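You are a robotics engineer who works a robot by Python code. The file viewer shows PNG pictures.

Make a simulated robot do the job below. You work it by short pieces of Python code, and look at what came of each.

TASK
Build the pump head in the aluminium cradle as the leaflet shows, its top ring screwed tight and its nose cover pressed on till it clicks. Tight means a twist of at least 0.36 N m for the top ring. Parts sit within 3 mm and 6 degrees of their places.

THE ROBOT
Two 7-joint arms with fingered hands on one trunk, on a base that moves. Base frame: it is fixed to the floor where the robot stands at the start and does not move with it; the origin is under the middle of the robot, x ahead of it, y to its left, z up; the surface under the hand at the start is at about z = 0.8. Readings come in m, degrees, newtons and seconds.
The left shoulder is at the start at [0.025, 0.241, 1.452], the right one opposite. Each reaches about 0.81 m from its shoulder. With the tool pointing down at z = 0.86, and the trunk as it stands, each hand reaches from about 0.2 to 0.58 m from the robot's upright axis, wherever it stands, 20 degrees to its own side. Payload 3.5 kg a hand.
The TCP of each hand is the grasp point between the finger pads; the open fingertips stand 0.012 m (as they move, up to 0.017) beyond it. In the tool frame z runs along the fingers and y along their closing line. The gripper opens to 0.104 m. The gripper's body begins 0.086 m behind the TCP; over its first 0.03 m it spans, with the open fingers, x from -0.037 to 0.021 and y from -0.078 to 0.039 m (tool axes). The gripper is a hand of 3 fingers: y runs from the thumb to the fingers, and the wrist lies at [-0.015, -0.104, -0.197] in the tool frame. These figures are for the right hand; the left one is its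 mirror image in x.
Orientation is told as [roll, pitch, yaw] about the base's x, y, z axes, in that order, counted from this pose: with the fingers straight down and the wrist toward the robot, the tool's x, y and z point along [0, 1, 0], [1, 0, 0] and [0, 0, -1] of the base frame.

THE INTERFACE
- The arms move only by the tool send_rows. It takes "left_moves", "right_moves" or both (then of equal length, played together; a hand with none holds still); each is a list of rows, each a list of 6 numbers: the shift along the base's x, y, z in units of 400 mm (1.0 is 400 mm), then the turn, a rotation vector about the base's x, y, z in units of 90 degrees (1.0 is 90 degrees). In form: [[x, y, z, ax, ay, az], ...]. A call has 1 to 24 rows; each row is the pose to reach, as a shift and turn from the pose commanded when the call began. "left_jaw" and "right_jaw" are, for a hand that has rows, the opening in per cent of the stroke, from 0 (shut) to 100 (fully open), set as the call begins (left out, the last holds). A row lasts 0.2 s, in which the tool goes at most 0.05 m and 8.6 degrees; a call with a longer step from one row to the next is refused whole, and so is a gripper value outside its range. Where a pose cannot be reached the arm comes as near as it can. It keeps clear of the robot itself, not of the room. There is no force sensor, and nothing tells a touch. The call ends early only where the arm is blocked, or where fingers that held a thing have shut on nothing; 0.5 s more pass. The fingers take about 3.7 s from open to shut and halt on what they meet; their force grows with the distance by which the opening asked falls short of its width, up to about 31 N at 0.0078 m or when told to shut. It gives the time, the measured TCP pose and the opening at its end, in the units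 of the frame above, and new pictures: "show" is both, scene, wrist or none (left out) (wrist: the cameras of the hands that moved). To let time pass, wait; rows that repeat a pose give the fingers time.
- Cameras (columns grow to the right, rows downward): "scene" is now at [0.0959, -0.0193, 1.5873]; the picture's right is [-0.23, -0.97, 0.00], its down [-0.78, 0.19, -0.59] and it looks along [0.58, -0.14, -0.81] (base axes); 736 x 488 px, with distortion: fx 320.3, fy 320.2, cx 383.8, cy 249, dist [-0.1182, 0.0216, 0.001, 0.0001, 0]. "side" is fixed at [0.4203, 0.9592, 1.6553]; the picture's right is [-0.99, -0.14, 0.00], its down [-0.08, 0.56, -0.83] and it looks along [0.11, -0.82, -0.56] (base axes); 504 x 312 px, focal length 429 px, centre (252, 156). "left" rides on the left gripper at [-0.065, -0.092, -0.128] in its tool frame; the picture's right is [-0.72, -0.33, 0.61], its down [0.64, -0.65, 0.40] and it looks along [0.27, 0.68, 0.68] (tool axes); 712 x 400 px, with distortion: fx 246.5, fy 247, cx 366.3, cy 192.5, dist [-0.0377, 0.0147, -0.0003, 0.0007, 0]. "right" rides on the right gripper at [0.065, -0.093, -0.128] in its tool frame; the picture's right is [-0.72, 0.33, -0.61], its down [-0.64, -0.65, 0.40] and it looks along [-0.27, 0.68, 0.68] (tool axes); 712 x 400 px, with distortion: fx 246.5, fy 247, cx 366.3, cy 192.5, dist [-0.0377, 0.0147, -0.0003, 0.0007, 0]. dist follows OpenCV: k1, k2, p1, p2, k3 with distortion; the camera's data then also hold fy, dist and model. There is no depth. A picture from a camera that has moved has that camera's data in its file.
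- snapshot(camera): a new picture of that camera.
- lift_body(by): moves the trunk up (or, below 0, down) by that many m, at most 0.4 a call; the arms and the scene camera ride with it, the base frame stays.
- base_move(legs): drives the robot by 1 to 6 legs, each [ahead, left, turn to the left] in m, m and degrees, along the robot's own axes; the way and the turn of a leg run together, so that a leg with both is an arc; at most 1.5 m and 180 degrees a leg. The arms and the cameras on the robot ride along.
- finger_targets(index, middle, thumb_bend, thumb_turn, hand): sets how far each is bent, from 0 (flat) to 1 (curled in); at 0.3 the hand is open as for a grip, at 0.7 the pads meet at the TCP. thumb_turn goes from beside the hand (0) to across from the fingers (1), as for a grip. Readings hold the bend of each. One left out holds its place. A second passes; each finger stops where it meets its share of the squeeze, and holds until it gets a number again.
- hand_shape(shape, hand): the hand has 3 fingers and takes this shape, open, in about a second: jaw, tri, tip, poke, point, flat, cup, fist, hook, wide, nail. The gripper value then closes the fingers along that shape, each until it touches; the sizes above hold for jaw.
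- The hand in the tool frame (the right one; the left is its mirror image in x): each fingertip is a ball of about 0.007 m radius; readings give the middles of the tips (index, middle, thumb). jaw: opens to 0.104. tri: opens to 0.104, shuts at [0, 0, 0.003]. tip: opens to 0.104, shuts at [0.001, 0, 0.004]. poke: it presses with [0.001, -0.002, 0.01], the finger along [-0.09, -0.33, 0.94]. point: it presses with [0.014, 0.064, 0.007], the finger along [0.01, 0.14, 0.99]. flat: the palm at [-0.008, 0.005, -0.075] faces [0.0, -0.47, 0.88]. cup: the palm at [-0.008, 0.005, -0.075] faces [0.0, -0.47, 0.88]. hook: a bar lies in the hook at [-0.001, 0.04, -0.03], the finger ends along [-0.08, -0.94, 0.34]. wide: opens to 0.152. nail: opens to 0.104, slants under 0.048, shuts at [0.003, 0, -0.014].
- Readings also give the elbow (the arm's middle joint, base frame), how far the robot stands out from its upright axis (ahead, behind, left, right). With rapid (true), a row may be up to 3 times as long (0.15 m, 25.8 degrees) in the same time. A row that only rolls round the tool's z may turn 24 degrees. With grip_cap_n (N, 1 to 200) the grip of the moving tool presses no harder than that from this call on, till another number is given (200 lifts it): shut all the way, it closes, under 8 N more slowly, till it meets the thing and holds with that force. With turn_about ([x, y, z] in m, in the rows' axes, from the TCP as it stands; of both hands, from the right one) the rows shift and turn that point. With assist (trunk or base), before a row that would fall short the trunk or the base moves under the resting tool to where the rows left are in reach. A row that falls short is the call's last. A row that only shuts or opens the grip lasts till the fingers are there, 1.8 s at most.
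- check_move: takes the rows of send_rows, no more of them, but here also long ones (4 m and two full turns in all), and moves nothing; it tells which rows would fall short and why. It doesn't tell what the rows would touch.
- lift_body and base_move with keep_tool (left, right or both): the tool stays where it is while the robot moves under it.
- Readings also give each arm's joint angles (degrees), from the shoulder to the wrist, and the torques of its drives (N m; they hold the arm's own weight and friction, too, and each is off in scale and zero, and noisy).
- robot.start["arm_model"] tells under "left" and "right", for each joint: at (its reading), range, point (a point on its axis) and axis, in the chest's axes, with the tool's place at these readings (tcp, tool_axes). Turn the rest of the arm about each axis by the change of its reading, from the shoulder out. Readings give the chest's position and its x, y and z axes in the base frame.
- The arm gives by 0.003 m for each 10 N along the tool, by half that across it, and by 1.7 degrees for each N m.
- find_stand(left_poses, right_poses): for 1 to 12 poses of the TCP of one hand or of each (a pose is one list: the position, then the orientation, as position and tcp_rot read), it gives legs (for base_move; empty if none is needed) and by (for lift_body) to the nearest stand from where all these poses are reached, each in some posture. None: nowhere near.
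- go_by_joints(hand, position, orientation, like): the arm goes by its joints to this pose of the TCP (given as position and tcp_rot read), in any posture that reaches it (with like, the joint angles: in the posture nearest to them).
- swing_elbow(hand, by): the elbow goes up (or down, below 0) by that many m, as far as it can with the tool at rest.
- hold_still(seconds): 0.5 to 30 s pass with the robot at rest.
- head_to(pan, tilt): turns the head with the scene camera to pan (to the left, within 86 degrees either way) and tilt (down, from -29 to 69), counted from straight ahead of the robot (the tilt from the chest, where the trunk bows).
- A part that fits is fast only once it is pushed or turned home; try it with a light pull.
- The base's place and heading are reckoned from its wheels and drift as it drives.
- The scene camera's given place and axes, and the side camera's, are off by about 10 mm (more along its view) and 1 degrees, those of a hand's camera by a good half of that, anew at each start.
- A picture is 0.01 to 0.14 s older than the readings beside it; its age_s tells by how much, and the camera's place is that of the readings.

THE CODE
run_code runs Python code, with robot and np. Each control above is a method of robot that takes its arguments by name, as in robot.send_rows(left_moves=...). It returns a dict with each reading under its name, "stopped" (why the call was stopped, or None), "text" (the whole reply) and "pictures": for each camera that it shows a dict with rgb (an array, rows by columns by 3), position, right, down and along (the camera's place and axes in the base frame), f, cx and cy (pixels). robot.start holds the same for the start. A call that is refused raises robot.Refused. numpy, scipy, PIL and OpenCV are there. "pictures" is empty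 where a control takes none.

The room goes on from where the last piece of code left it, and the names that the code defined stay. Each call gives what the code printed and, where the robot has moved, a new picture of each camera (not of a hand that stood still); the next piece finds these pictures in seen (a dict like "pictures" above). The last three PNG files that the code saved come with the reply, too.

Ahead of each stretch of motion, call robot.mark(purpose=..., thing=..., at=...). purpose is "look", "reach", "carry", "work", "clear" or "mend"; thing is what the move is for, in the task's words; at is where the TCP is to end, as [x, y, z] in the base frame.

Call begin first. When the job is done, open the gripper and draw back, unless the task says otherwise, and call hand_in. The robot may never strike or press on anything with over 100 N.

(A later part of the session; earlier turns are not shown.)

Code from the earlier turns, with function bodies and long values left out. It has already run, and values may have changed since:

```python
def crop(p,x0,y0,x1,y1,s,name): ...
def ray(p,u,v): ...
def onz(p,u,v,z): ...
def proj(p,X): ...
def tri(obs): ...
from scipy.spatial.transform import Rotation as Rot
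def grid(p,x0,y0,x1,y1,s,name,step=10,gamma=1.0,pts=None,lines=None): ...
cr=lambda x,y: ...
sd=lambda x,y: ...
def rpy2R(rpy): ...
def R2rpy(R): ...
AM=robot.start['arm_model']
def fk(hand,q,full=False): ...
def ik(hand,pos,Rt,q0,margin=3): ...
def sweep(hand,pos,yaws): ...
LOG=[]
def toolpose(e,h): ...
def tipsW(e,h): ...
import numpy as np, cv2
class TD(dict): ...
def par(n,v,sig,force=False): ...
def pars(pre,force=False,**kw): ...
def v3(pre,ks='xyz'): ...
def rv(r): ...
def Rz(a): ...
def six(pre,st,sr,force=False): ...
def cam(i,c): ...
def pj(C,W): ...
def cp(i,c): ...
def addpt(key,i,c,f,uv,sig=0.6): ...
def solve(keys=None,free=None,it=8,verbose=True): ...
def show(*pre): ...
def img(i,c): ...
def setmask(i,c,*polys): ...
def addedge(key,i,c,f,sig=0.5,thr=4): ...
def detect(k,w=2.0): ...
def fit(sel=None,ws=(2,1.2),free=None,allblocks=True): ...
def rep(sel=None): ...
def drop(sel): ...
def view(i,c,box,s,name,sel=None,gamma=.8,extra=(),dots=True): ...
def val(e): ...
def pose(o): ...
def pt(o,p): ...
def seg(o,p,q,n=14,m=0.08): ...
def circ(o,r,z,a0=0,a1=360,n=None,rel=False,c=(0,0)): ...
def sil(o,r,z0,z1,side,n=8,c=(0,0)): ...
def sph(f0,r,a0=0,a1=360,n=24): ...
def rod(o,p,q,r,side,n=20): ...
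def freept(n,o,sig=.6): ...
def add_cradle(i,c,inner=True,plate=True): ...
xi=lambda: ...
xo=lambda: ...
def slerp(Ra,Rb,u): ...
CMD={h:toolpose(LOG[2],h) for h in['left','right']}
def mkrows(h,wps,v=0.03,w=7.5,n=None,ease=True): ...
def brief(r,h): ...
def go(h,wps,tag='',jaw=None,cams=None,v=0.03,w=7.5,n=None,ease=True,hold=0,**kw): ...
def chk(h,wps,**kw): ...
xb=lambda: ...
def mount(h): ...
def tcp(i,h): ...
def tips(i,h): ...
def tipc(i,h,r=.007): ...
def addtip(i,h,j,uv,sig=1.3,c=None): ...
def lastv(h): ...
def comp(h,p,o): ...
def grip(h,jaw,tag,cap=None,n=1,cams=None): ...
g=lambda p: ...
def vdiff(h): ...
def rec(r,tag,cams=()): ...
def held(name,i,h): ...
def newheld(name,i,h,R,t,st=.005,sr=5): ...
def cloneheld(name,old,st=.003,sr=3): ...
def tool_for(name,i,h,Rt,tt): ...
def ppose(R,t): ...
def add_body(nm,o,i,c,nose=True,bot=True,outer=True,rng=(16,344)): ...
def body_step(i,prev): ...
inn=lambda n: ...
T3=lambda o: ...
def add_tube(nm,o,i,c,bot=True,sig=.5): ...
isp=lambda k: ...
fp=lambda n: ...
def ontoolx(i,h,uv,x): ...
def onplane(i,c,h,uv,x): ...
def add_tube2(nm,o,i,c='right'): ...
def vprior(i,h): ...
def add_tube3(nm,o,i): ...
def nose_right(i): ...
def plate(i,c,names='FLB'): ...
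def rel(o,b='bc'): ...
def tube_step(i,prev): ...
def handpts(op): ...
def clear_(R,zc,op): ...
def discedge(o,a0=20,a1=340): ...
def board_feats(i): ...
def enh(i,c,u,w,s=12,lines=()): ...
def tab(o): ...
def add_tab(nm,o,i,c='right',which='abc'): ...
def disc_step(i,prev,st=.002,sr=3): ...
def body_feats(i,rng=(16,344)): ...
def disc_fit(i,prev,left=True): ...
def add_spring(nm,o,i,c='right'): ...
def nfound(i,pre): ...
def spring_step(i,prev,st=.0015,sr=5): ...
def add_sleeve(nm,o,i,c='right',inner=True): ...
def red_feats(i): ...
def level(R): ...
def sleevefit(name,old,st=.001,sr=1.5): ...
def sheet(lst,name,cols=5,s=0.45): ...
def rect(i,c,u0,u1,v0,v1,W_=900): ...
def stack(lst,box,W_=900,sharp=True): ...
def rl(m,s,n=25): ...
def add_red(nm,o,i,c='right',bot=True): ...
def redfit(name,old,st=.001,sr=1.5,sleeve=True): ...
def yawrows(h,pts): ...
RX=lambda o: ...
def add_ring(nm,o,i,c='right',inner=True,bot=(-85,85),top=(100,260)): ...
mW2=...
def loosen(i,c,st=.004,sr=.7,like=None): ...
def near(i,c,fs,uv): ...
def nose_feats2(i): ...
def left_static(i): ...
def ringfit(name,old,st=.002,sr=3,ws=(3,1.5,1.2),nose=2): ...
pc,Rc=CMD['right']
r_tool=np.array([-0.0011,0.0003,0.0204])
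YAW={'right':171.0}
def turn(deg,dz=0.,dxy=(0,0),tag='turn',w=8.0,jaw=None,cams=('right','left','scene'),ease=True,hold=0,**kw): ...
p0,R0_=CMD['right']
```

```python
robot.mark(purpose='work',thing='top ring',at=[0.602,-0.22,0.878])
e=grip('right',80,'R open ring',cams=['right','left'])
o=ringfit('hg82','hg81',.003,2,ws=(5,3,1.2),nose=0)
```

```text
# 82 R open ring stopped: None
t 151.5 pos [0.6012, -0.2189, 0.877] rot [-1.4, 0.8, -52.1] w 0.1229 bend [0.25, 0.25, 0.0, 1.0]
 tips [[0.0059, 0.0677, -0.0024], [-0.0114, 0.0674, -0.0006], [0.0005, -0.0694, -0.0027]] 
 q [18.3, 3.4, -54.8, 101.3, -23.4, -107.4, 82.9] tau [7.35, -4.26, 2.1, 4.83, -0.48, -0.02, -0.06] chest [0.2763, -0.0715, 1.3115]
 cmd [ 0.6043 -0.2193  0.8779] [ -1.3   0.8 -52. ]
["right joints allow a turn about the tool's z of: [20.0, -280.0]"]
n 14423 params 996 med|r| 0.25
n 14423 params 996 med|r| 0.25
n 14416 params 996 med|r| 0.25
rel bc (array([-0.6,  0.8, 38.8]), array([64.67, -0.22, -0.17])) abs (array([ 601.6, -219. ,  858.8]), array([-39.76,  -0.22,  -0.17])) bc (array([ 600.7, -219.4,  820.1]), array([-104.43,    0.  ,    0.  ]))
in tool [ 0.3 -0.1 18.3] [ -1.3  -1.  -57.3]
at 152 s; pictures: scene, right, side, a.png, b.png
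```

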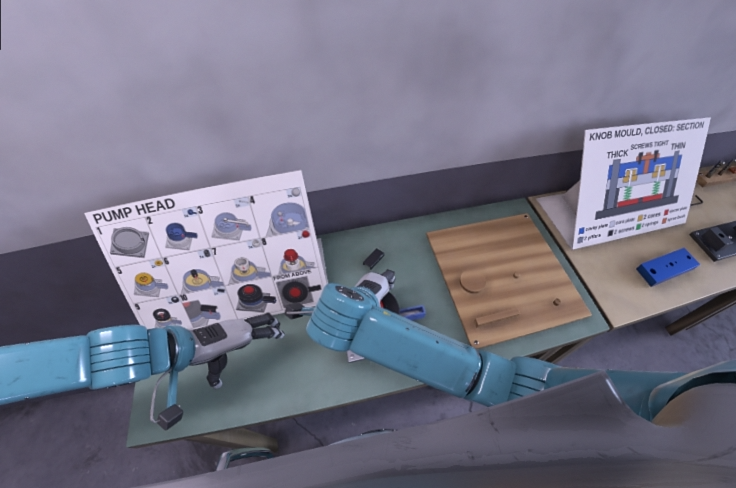

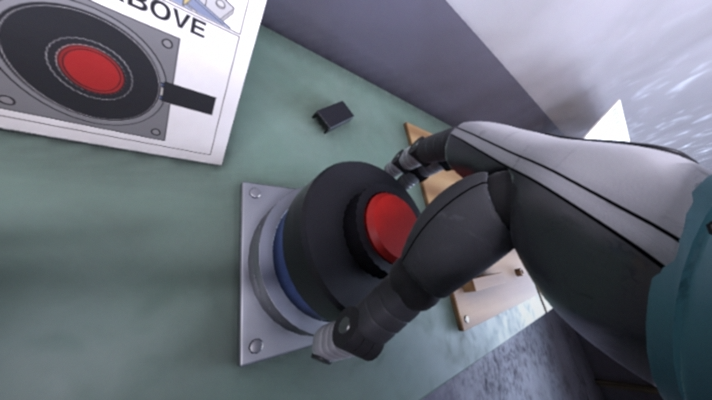

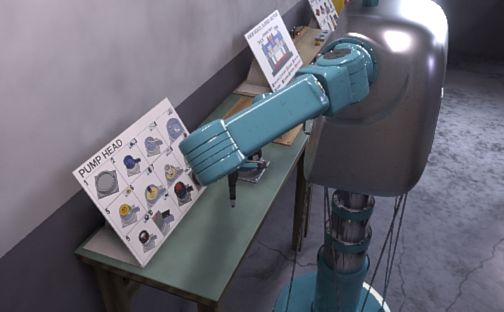

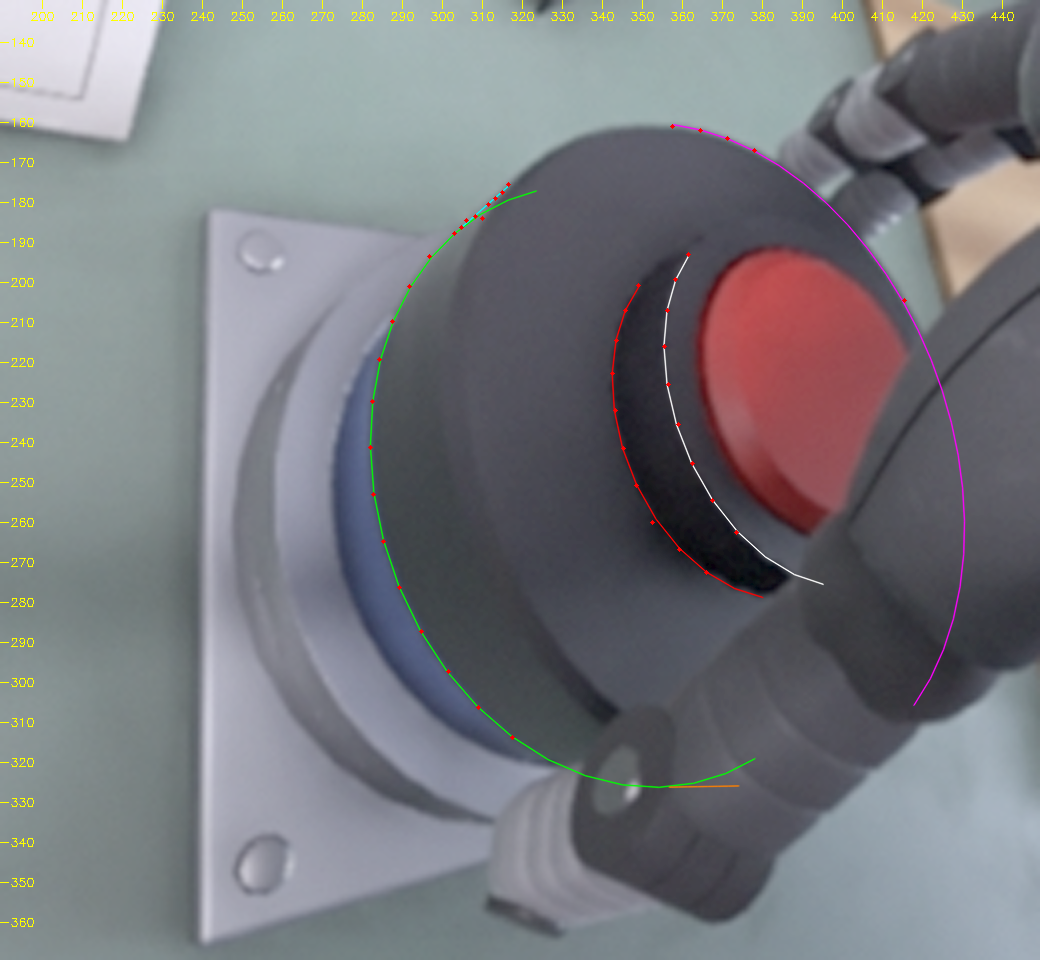

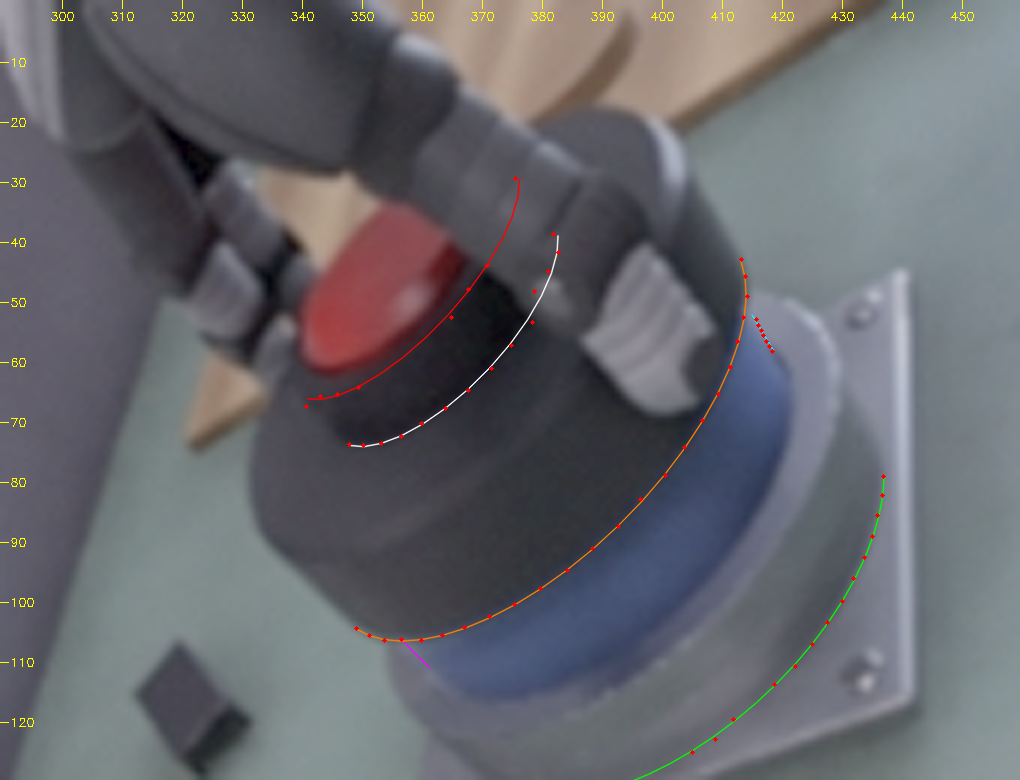

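```python
e=turn(190,dz=-0.0005,dxy=(0.0,0.0003),tag='R back',w=8.3)
o=ringfit('hg83','hg82',.003,2,ws=(5,3,1.2),nose=0)
p,R=tcp(83,'right');off=R.T@(o()[1]-p)
if abs(off[0]+0.001)<0.002 and abs(off[1])<0.003:
    e=grip('right',0,'R regrip ring',cap=18,cams=['right','left'])
    o=ringfit('hg84','hg83',.003,2,ws=(5,3,1.2),nose=0)
```

```text
# 83 R back stopped: None
t 156.8 pos [0.601, -0.2216, 0.8775] rot [-1.5, 0.5, 138.1] w 0.1225 bend [0.25, 0.25, 0.01, 0.99]
 tips [[0.0059, 0.0677, -0.0024], [-0.0114, 0.0674, -0.0006], [-0.001, -0.069, -0.0037]] 
 q [60.6, 17.0, -83.1, 69.6, 97.9, -83.4, -106.1] tau [13.24, -1.24, 5.23, 2.03, 0.5, -0.43, -0.06] chest [0.2764, -0.071, 1.313]
 cmd [ 0.6021 -0.2211  0.8774] [ -1.3   0.8 138. ]
["right joints allow a turn about the tool's z of: [210.0, -100.0]"]
n 14548 params 1014 med|r| 0.25
n 14544 params 1014 med|r| 0.25
n 14535 params 1014 med|r| 0.25
rel bc (array([-0.1,  0.9, 38.5]), array([-105.13,   -0.11,    0.22])) abs (array([ 601.6, -219.6,  858.5]), array([150.44,  -0.11,   0.22])) bc (array([ 600.7, -219.4,  820.1]), array([-104.43,    0.  ,    0.  ]))
in tool [-1.2 -0.3 17.8] [ -1.7  -0.6 -57.3]
# 84 R regrip ring stopped: None
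t 158.5 pos [0.6017, -0.222, 0.8776] rot [-1.4, 0.6, 138.1] w 0.099 bend [0.3, 0.3, 0.36, 0.97]
 tips [[0.0062, 0.0609, 0.0012], [-0.011, 0.0605, 0.0033], [-0.0005, -0.0577, 0.0009]] 
 q [60.7, 17.0, -83.0, 69.5, 97.9, -83.5, -106.1] tau [11.57, -1.28, 4.4, 2.71, 0.72, -0.12, 0.1] chest [0.2765, -0.071, 1.313]
 cmd [ 0.6021 -0.2211  0.8774] [ -1.3   0.8 138. ]
["right joints allow a turn about the tool's z of: [210.0, -100.0]"]
n 14668 params 1032 med|r| 0.25
n 14662 params 1032 med|r| 0.25
n 14654 params 1032 med|r| 0.25
rel bc (array([-0.8,  0.1, 38.8]), array([-105.19,   -0.22,    0.18])) abs (array([ 601. , -218.7,  858.8]), array([150.39,  -0.22,   0.18])) bc (array([ 600.7, -219.4,  820.1]), array([-104.43,    0.  ,    0.  ]))
in tool [-1.1  0.8 18.6] [ -1.6  -0.7 -57.3]
at 159 s; pictures: scene, right, side, a.png, b.png
```

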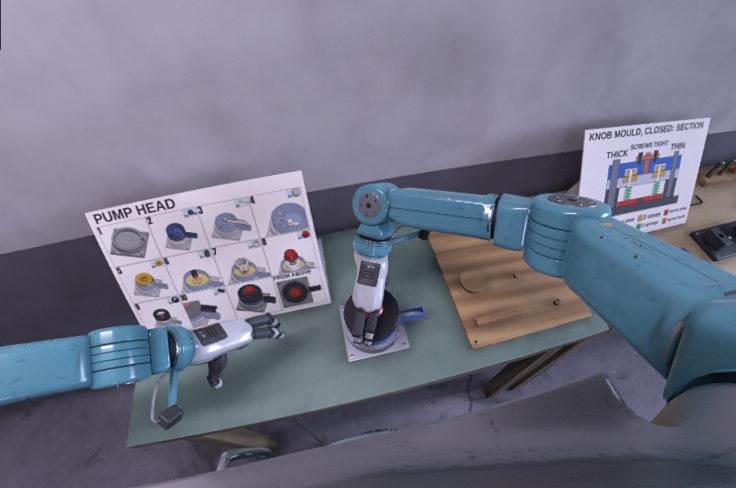

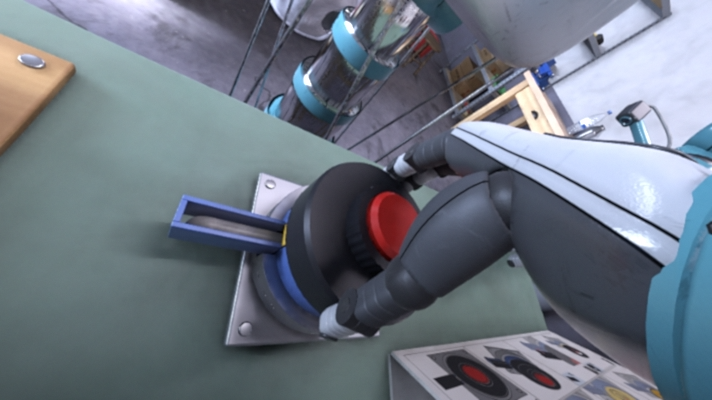

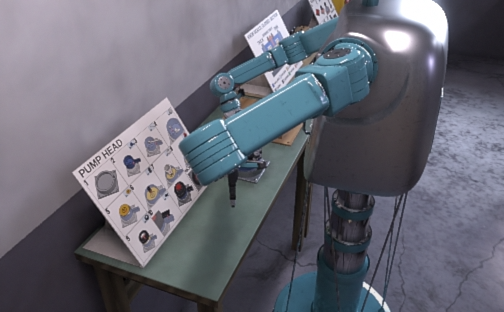

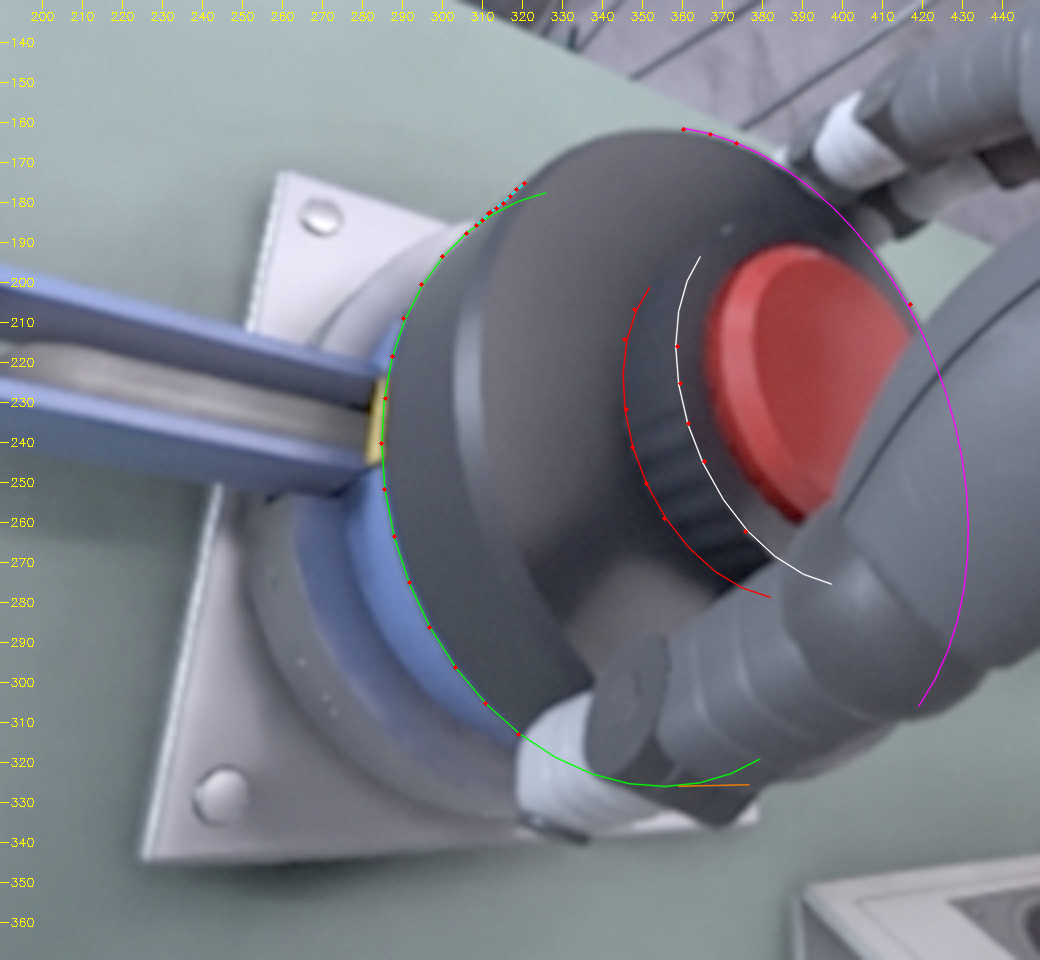

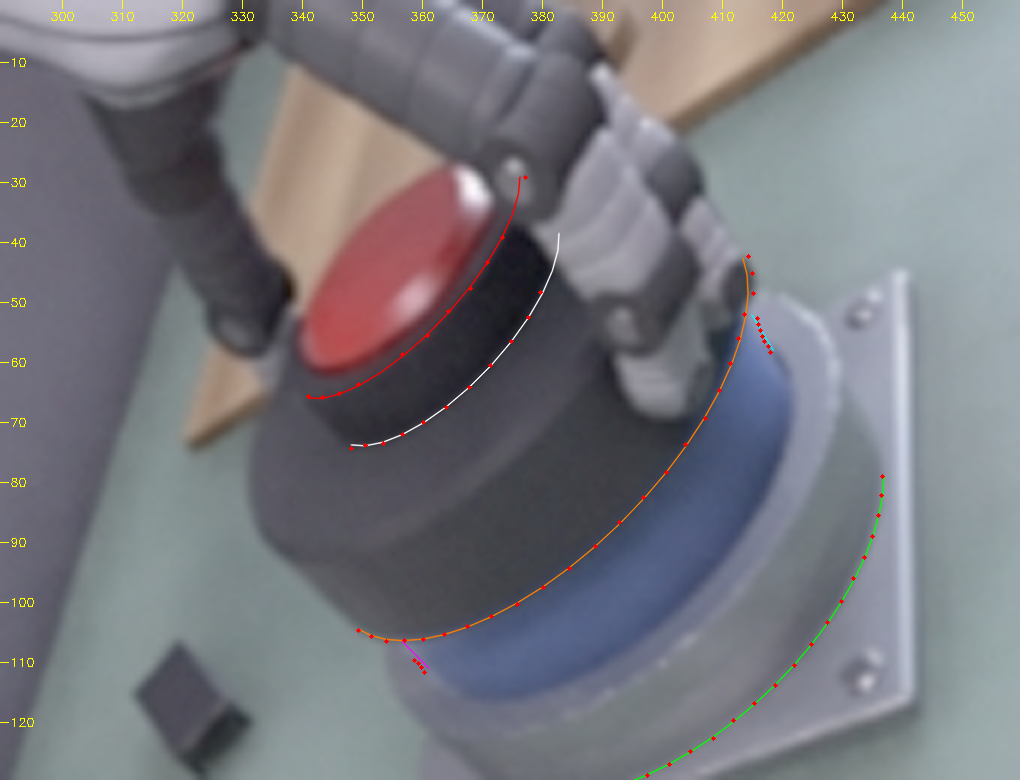

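```python
def jac(e,h='right'):
    m=AM[h];q=np.array(e[h+'_joint angles']);R=np.eye(3);t=np.zeros(3);ax=[];ps=[]
    for k in range(7):
        a=np.array(m['axis'][k]);a=a/np.linalg.norm(a);p=np.array(m['point'][k])
        ps.append(R@p+t);ax.append(R@a)
        Ri=Rot.from_rotvec(a*np.radians(q[k]-m['at'][k])).as_matrix();t=t+R@(p-Ri@p);R=R@Ri
    pos=R@np.array(m['tcp'])+t;A=np.array(e['chest axes']).T
    return np.array([np.r_[A@np.cross(a,pos-p),A@a] for a,p in zip(ax,ps)])   # tau = J @ [F,M] that the hand exerts
print(np.round(jac(LOG[84]),3))
for k in range(5):
    e=turn(-32,dz=-0.0003,dxy=(0.0,-0.0001),tag='R screw 2',ease=False,cams=('right','left'),grip_cap_n=12)
    if abs(e['right_joint torques'][6])>0.2 or e.get('stopped'): break
i=len(LOG)-1
o=ringfit('hg%d'%i,'hg84',.003,2,ws=(5,3,1.2),nose=0)
```

```text
[[ 0.419 -0.112  0.334 -0.26  -0.966 -0.   ]
 [ 0.011 -0.536 -0.096 -0.521  0.14  -0.842]
 [ 0.257  0.114  0.241  0.702 -0.491 -0.516]
 [-0.112  0.247  0.13   0.458 -0.244  0.855]
 [-0.107  0.17   0.097  0.757  0.611 -0.231]
 [ 0.177  0.127 -0.035  0.399 -0.712 -0.577]
 [-0.033 -0.018  0.008 -0.428  0.412 -0.804]]
# 85 R screw 2 stopped: None
t 159.8 pos [0.599, -0.2201, 0.8792] rot [-1.2, 0.4, 106.4] w 0.0991 bend [0.3, 0.3, 0.36, 0.97]
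 tips [[0.0059, 0.061, 0.0014], [-0.0109, 0.0602, 0.0045], [0.0, -0.0605, 0.0014]] 
 q [56.0, 27.7, -79.8, 84.2, 93.7, -65.3, -76.3] tau [11.08, 0.94, 5.57, 1.94, 0.02, 0.23, -0.09] chest [0.2762, -0.0699, 1.3104]
 cmd [ 0.6016 -0.2205  0.8771] [ -1.3   0.8 106. ]
["right joints allow a turn about the tool's z of: [180.0, -130.0]"]
# 86 R screw 2 stopped: None
t 161.0 pos [0.6008, -0.2176, 0.8781] rot [-1.4, 0.5, 74.1] w 0.0988 bend [0.3, 0.3, 0.35, 0.97]
 tips [[0.0065, 0.0597, 0.0022], [-0.0109, 0.0602, 0.0045], [0.0008, -0.0602, 0.0008]] 
 q [51.3, 35.7, -80.0, 98.8, 73.5, -47.8, -35.4] tau [9.77, 2.47, 4.97, 1.35, -0.44, 0.22, -0.03] chest [0.2744, -0.0689, 1.3133]
 cmd [ 0.6016 -0.2197  0.8768] [-1.3  0.8 74. ]
["right joints allow a turn about the tool's z of: [140.0, -160.0]"]
# 87 R screw 2 stopped: None
t 162.3 pos [0.601, -0.217, 0.8773] rot [-1.5, 0.5, 42.3] w 0.0993 bend [0.31, 0.3, 0.35, 0.97]
 tips [[0.0069, 0.0602, 0.0014], [-0.0105, 0.0591, 0.0041], [0.0008, -0.0602, 0.0008]] 
 q [39.5, 36.7, -72.3, 110.0, 36.0, -52.1, 12.9] tau [9.33, 2.6, 4.68, 2.21, -0.6, -0.21, -0.08] chest [0.2748, -0.0687, 1.3132]
 cmd [ 0.602  -0.2191  0.8765] [-1.3  0.8 42. ]
["right joints allow a turn about the tool's z of: [110.0, -190.0]"]
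# 88 R screw 2 stopped: None
t 163.5 pos [0.6006, -0.2172, 0.8772] rot [-1.0, 0.9, 10.0] w 0.0989 bend [0.3, 0.3, 0.37, 0.97]
 tips [[0.0072, 0.0603, 0.0007], [-0.0105, 0.0599, 0.004], [0.0012, -0.0585, 0.0003]] 
 q [28.0, 29.4, -64.9, 114.6, 8.9, -71.3, 45.6] tau [7.46, 1.48, 4.63, 2.86, -0.79, -0.05, 0.06] chest [0.2748, -0.0687, 1.313]
 cmd [ 0.6028 -0.2188  0.8762] [-1.3  0.8 10. ]
["right joints allow a turn about the tool's z of: [80.0, -220.0]"]
# 89 R screw 2 stopped: None
t 164.7 pos [0.6014, -0.2166, 0.8768] rot [-1.3, 0.6, -21.8] w 0.0994 bend [0.3, 0.3, 0.36, 0.97]
 tips [[0.0065, 0.0599, 0.0011], [-0.0099, 0.0592, 0.0043], [-0.0001, -0.0598, 0.001]] 
 q [21.3, 16.6, -60.5, 110.7, -10.2, -92.1, 66.7] tau [5.9, 0.86, 3.62, 2.34, -0.64, -0.59, -0.02] chest [0.2749, -0.0684, 1.3131]
 cmd [ 0.6036 -0.219   0.8759] [ -1.3   0.8 -22. ]
["right joints allow a turn about the tool's z of: [50.0, -250.0]"]
n 14785 params 1050 med|r| 0.25
n 14785 params 1050 med|r| 0.25
n 14778 params 1050 med|r| 0.25
rel bc (array([-0.9,  0.7, 37.5]), array([94.88, -0.06,  0.14])) abs (array([ 601.6, -218.7,  857.5]), array([-9.55, -0.06,  0.14])) bc (array([ 600.7, -219.4,  820.1]), array([-104.43,    0.  ,    0.  ]))
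in tool [-0.9  0.2 19. ] [ -1.4  -0.7 -57.3]
at 165 s; pictures: scene, right, side, a.png, b.png
```

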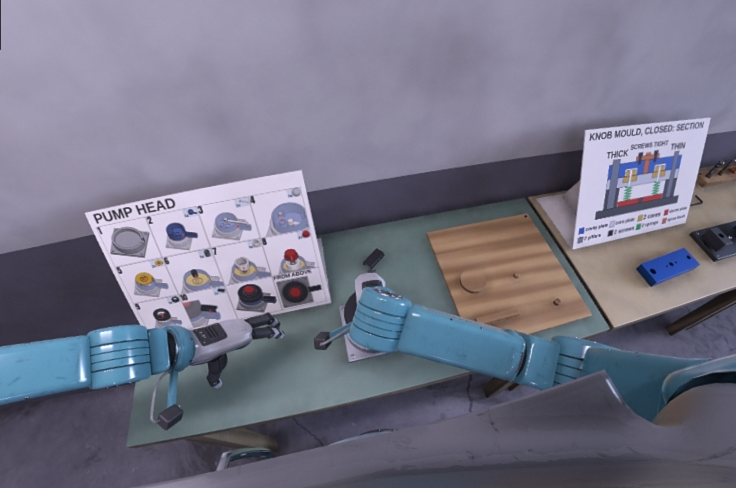

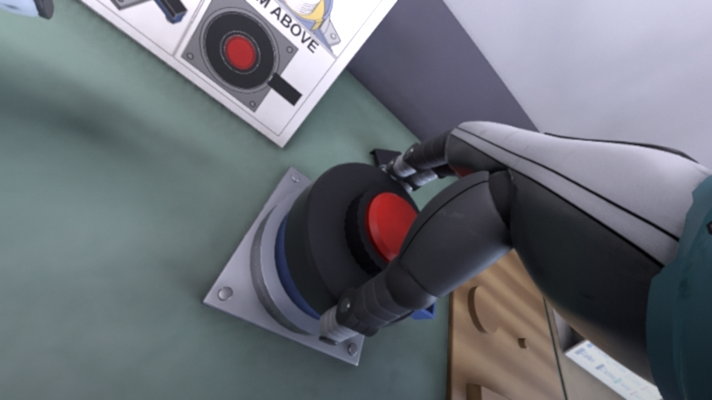

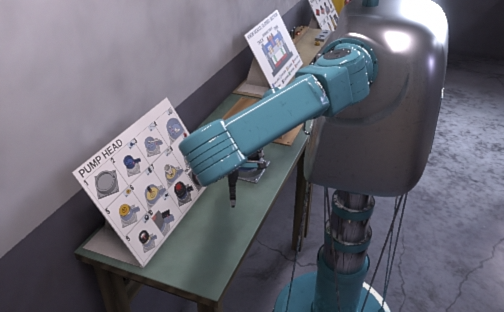

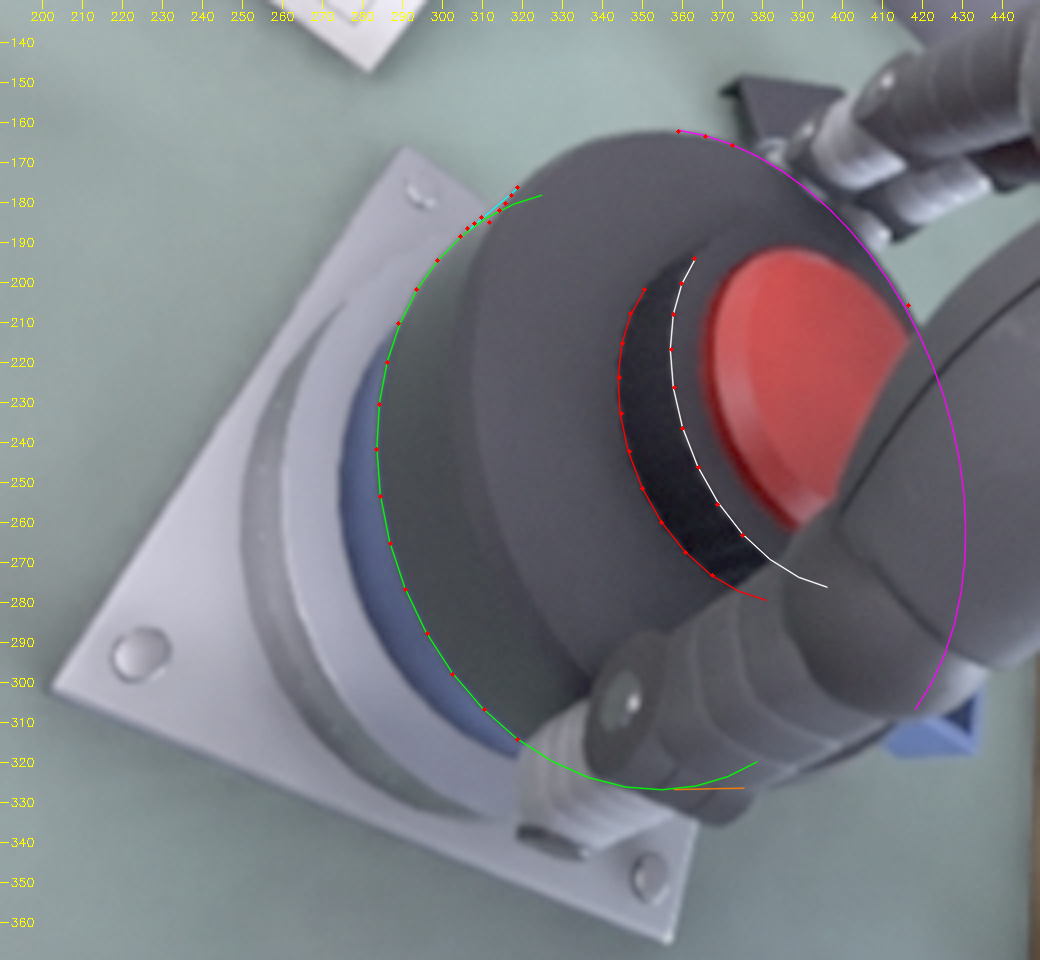

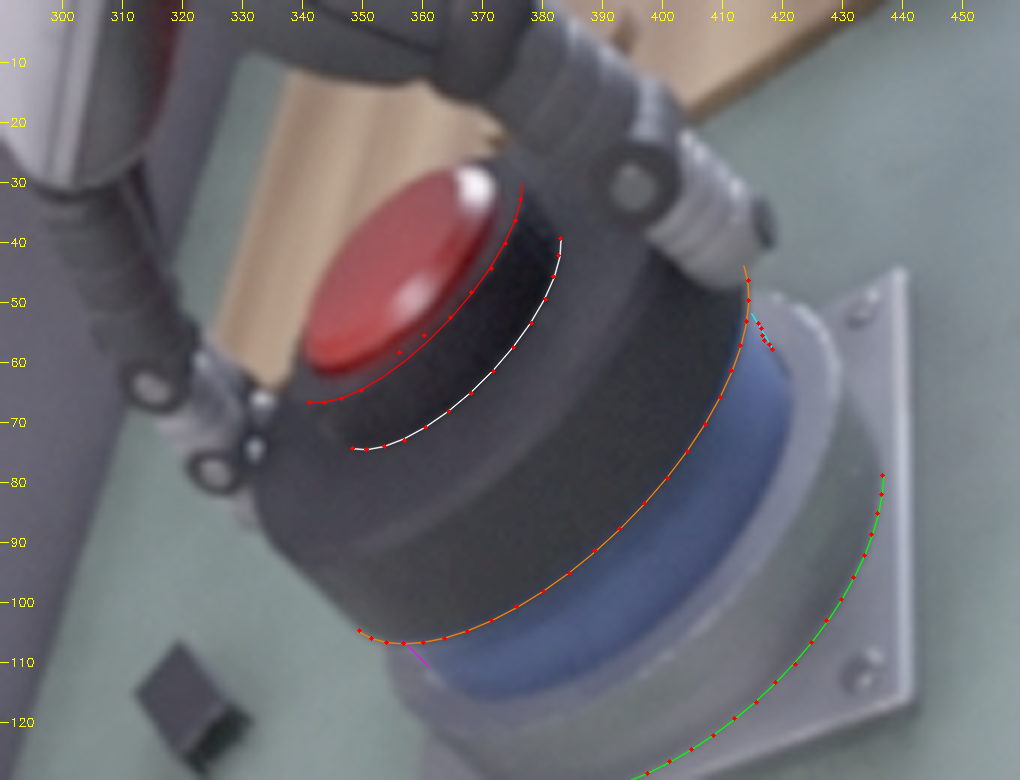

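```python
e=turn(-32,dz=-0.0001,dxy=(0.0,-0.0003),tag='R screw 2',ease=False,cams=('right','left'))
i=len(LOG)-1
o=ringfit('hg%d'%i,'hg89',.002,2,ws=(3,1.2),nose=0)
```

```text
# 90 R screw 2 stopped: None
t 165.8 pos [0.6038, -0.2178, 0.8756] rot [-1.2, 0.6, -53.9] w 0.0996 bend [0.31, 0.3, 0.36, 0.97]
 tips [[0.0065, 0.0599, 0.0011], [-0.0099, 0.0592, 0.0043], [-0.0001, -0.0598, 0.001]] 
 q [19.3, 3.3, -55.5, 100.3, -22.5, -108.5, 85.5] tau [6.35, -1.64, 2.81, 3.12, -0.76, -0.59, 0.0] chest [0.2765, -0.0689, 1.3126]
 cmd [ 0.6043 -0.2198  0.8758] [ -1.3   0.8 -54. ]
["right joints allow a turn about the tool's z of: [10.0, -280.0]"]
n 14907 params 1068 med|r| 0.25
n 14898 params 1068 med|r| 0.25
rel bc (array([-1.2,  0.3, 38. ]), array([62.67,  0.03, -0.19])) abs (array([ 601.3, -218.4,  858. ]), array([-41.76,   0.03,  -0.19])) bc (array([ 600.7, -219.4,  820. ]), array([-104.43,    0.  ,    0.  ]))
in tool [-1.  -0.6 18.8] [ -1.   -0.6 -57.3]
at 166 s; pictures: scene, right, side, a.png, b.png
```

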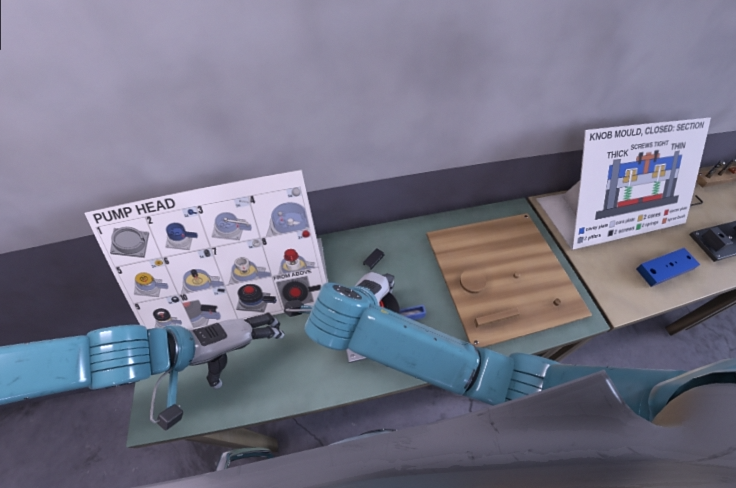

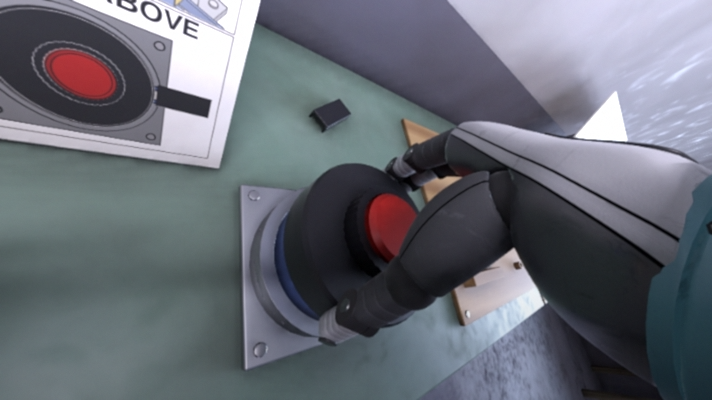

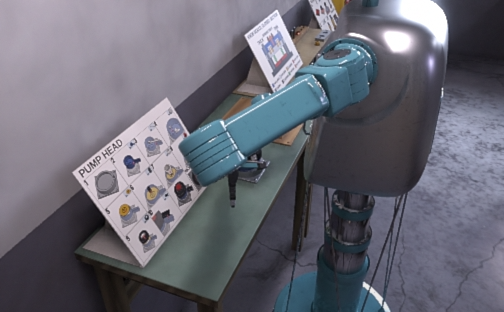

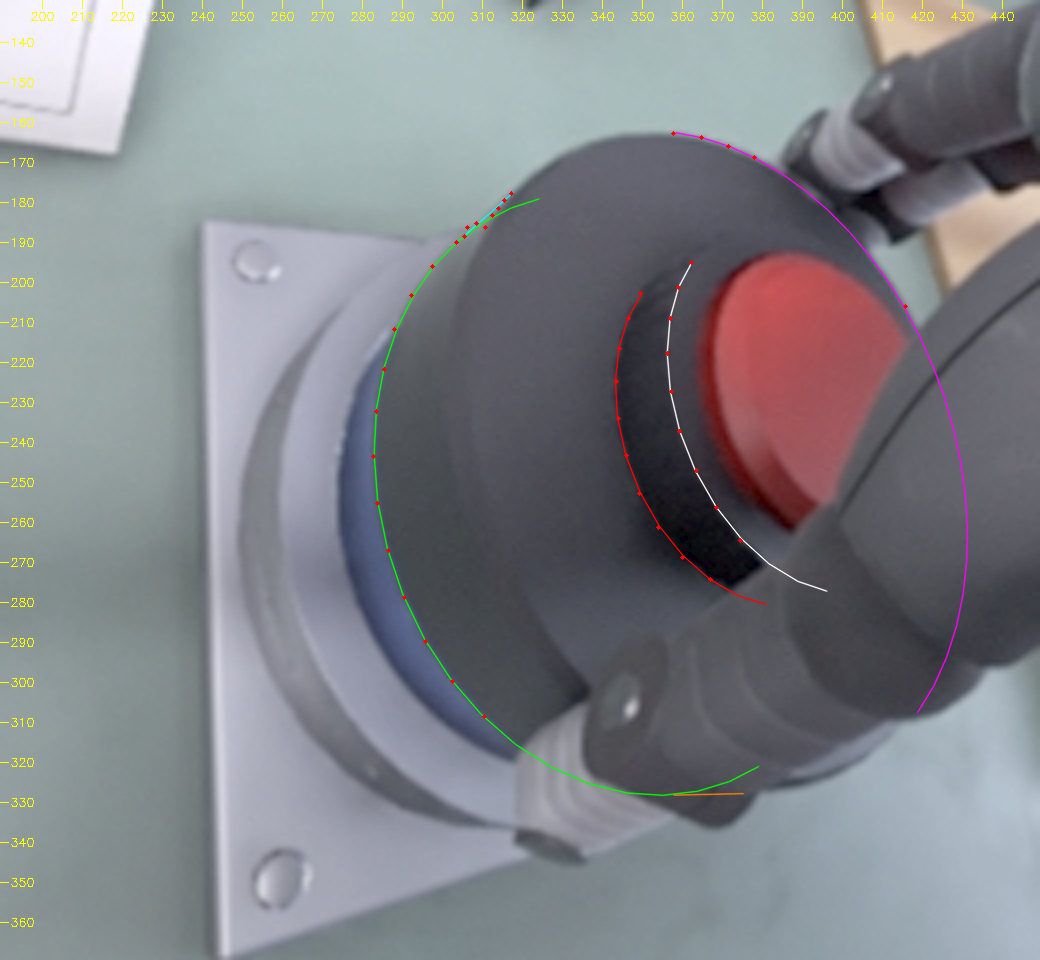

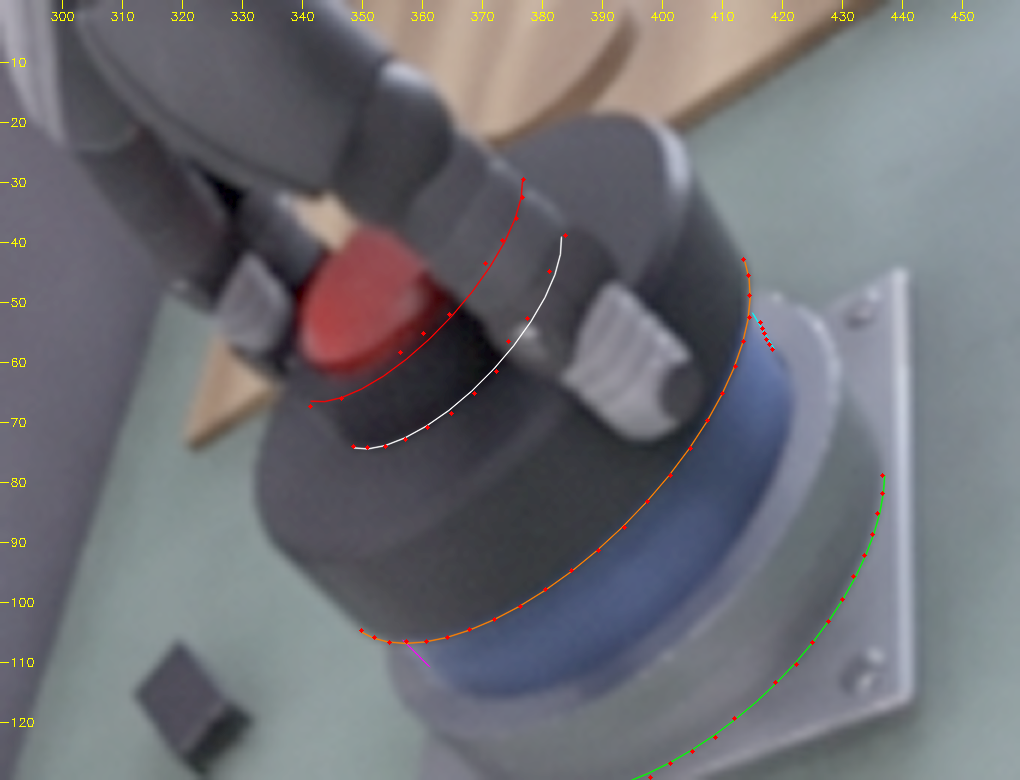

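```python
e=grip('right',80,'R open ring',cams=[])
e=turn(190,dz=0.0003,dxy=(-0.0002,0.0005),tag='R back',w=8.3,cams=('right','left'))
i=len(LOG)-1
o=ringfit('hg%d'%i,'hg90',.003,2,ws=(5,3,1.2),nose=0)
p,R=tcp(i,'right');off=R.T@(o()[1]-p)
if abs(off[0]+0.001)<0.002 and abs(off[1])<0.003:
    e=grip('right',0,'R regrip ring',cap=13,cams=['right','left'])
    for k in range(4):
        e=turn(-47.5,dz=-0.0004,dxy=(0.0,-0.0002),tag='R screw 3',ease=False,cams=('right','left'))
        if abs(e['right_joint torques'][6])>0.2 or e.get('stopped'): break
    j=len(LOG)-1
    o=ringfit('hg%d'%j,'hg%d'%i,.003,2,ws=(5,3,1.2),nose=0)
```

```text
# 91 R open ring stopped: None
t 167.3 pos [0.6034, -0.2195, 0.8752] rot [-1.3, 0.6, -54.0] w 0.1233 bend [0.26, 0.25, 0.0, 1.0]
 tips [[0.0057, 0.067, -0.0016], [-0.011, 0.0683, -0.0012], [0.0006, -0.0692, -0.0039]] 
 q [19.2, 3.4, -55.5, 100.2, -22.5, -108.3, 85.5] tau [7.09, -3.97, 1.95, 4.3, -0.5, -0.03, 0.02] chest [0.2767, -0.0706, 1.3124]
 cmd [ 0.6043 -0.2198  0.8758] [ -1.3   0.8 -54. ]
["right joints allow a turn about the tool's z of: [10.0, -280.0]"]
# 92 R back stopped: None
t 172.9 pos [0.5996, -0.2216, 0.876] rot [-1.3, 0.9, 136.0] w 0.1223 bend [0.26, 0.25, 0.0, 0.99]
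 tips [[0.0057, 0.067, -0.0016], [-0.011, 0.0683, -0.0012], [0.0003, -0.0677, -0.0043]] 
 q [61.5, 17.9, -85.0, 70.7, 99.2, -80.9, -104.1] tau [12.23, -1.24, 5.28, 1.73, 0.59, -0.34, 0.0] chest [0.2767, -0.0706, 1.3127]
 cmd [ 0.6018 -0.2214  0.8761] [ -1.3   0.8 136. ]
["right joints allow a turn about the tool's z of: [210.0, -100.0]"]
n 15030 params 1086 med|r| 0.25
n 15020 params 1086 med|r| 0.25
n 15015 params 1086 med|r| 0.25
rel bc (array([-0.7,  0.5, 37.4]), array([-107.29,   -0.02,    0.1 ])) abs (array([ 601.4, -218.9,  857.4]), array([148.29,  -0.02,   0.1 ])) bc (array([ 600.7, -219.4,  820. ]), array([-104.43,    0.  ,    0.  ]))
in tool [-1.6  0.2 18.3] [ -1.4  -0.9 -57.3]
# 93 R regrip ring stopped: None
t 174.4 pos [0.5999, -0.2218, 0.8772] rot [-1.3, 1.0, 135.9] w 0.0979 bend [0.3, 0.3, 0.34, 0.97]
 tips [[0.0065, 0.06, 0.002], [-0.0117, 0.0589, 0.0027], [0.0001, -0.0605, 0.0005]] 
 q [61.5, 18.0, -85.0, 71.0, 99.1, -80.9, -103.9] tau [11.91, -0.11, 4.86, 1.53, 0.16, -0.07, 0.03] chest [0.2765, -0.0705, 1.3127]
 cmd [ 0.6018 -0.2214  0.8761] [ -1.3   0.8 136. ]
["right joints allow a turn about the tool's z of: [210.0, -100.0]"]
# 94 R screw 3 stopped: None
t 176.2 pos [0.5984, -0.2198, 0.8757] rot [-1.5, 0.9, 88.6] w 0.0984 bend [0.31, 0.3, 0.35, 0.97]
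 tips [[0.0065, 0.06, 0.002], [-0.0117, 0.0589, 0.0027], [-0.0006, -0.0609, 0.0013]] 
 q [55.0, 33.0, -82.4, 92.7, 86.1, -52.9, -55.8] tau [9.83, 1.57, 4.89, 1.81, 0.19, -0.04, 0.09] chest [0.2762, -0.0683, 1.3131]
 cmd [ 0.6013 -0.2204  0.8757] [-1.3  0.8 88.5]
["right joints allow a turn about the tool's z of: [160.0, -150.0]"]
# 95 R screw 3 stopped: None
t 177.7 pos [0.6011, -0.2178, 0.8759] rot [-1.5, 0.9, 40.8] w 0.0984 bend [0.31, 0.3, 0.35, 0.97]
 tips [[0.0062, 0.0593, 0.0018], [-0.0117, 0.0589, 0.0027], [-0.0007, -0.061, 0.0007]] 
 q [41.3, 36.9, -74.8, 110.2, 34.7, -52.0, 16.8] tau [8.3, 2.41, 5.22, 2.26, -0.43, -0.12, -0.01] chest [0.2754, -0.0691, 1.3111]
 cmd [ 0.6018 -0.2195  0.8753] [-1.3  0.8 41. ]
["right joints allow a turn about the tool's z of: [110.0, -190.0]"]
# 96 R screw 3 stopped: None
t 179.4 pos [0.6032, -0.2183, 0.8776] rot [-1.3, 0.7, -5.1] w 0.105 bend [0.31, 0.3, 0.3, 0.99]
 tips [[0.0093, 0.0589, 0.0031], [-0.0099, 0.0589, 0.0033], [-0.0037, -0.061, 0.001]] 
 q [26.4, 24.4, -65.2, 113.5, -0.2, -81.7, 58.6] tau [6.76, 2.86, 4.08, 1.85, -0.58, -1.1, 0.63] chest [0.2755, -0.0691, 1.3113]
 cmd [ 0.603  -0.2193  0.8749] [-1.3  0.8 -6.5]
["right joints allow a turn about the tool's z of: [60.0, -240.0]"]
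n 15145 params 1104 med|r| 0.25
n 15146 params 1104 med|r| 0.25
n 15142 params 1104 med|r| 0.25
rel bc (array([-0.8,  0.8, 36.6]), array([111.63,  -0.41,  -0.05])) abs (array([ 601.7, -218.9,  856.7]), array([ 7.2 , -0.41, -0.05])) bc (array([ 600.7, -219.4,  820. ]), array([-104.43,    0.  ,    0.  ]))
in tool [-1.1 -0.7 20.2] [ -1.4  -1.1 -57.3]
at 179 s; pictures: scene, right, side, a.png, b.png
```

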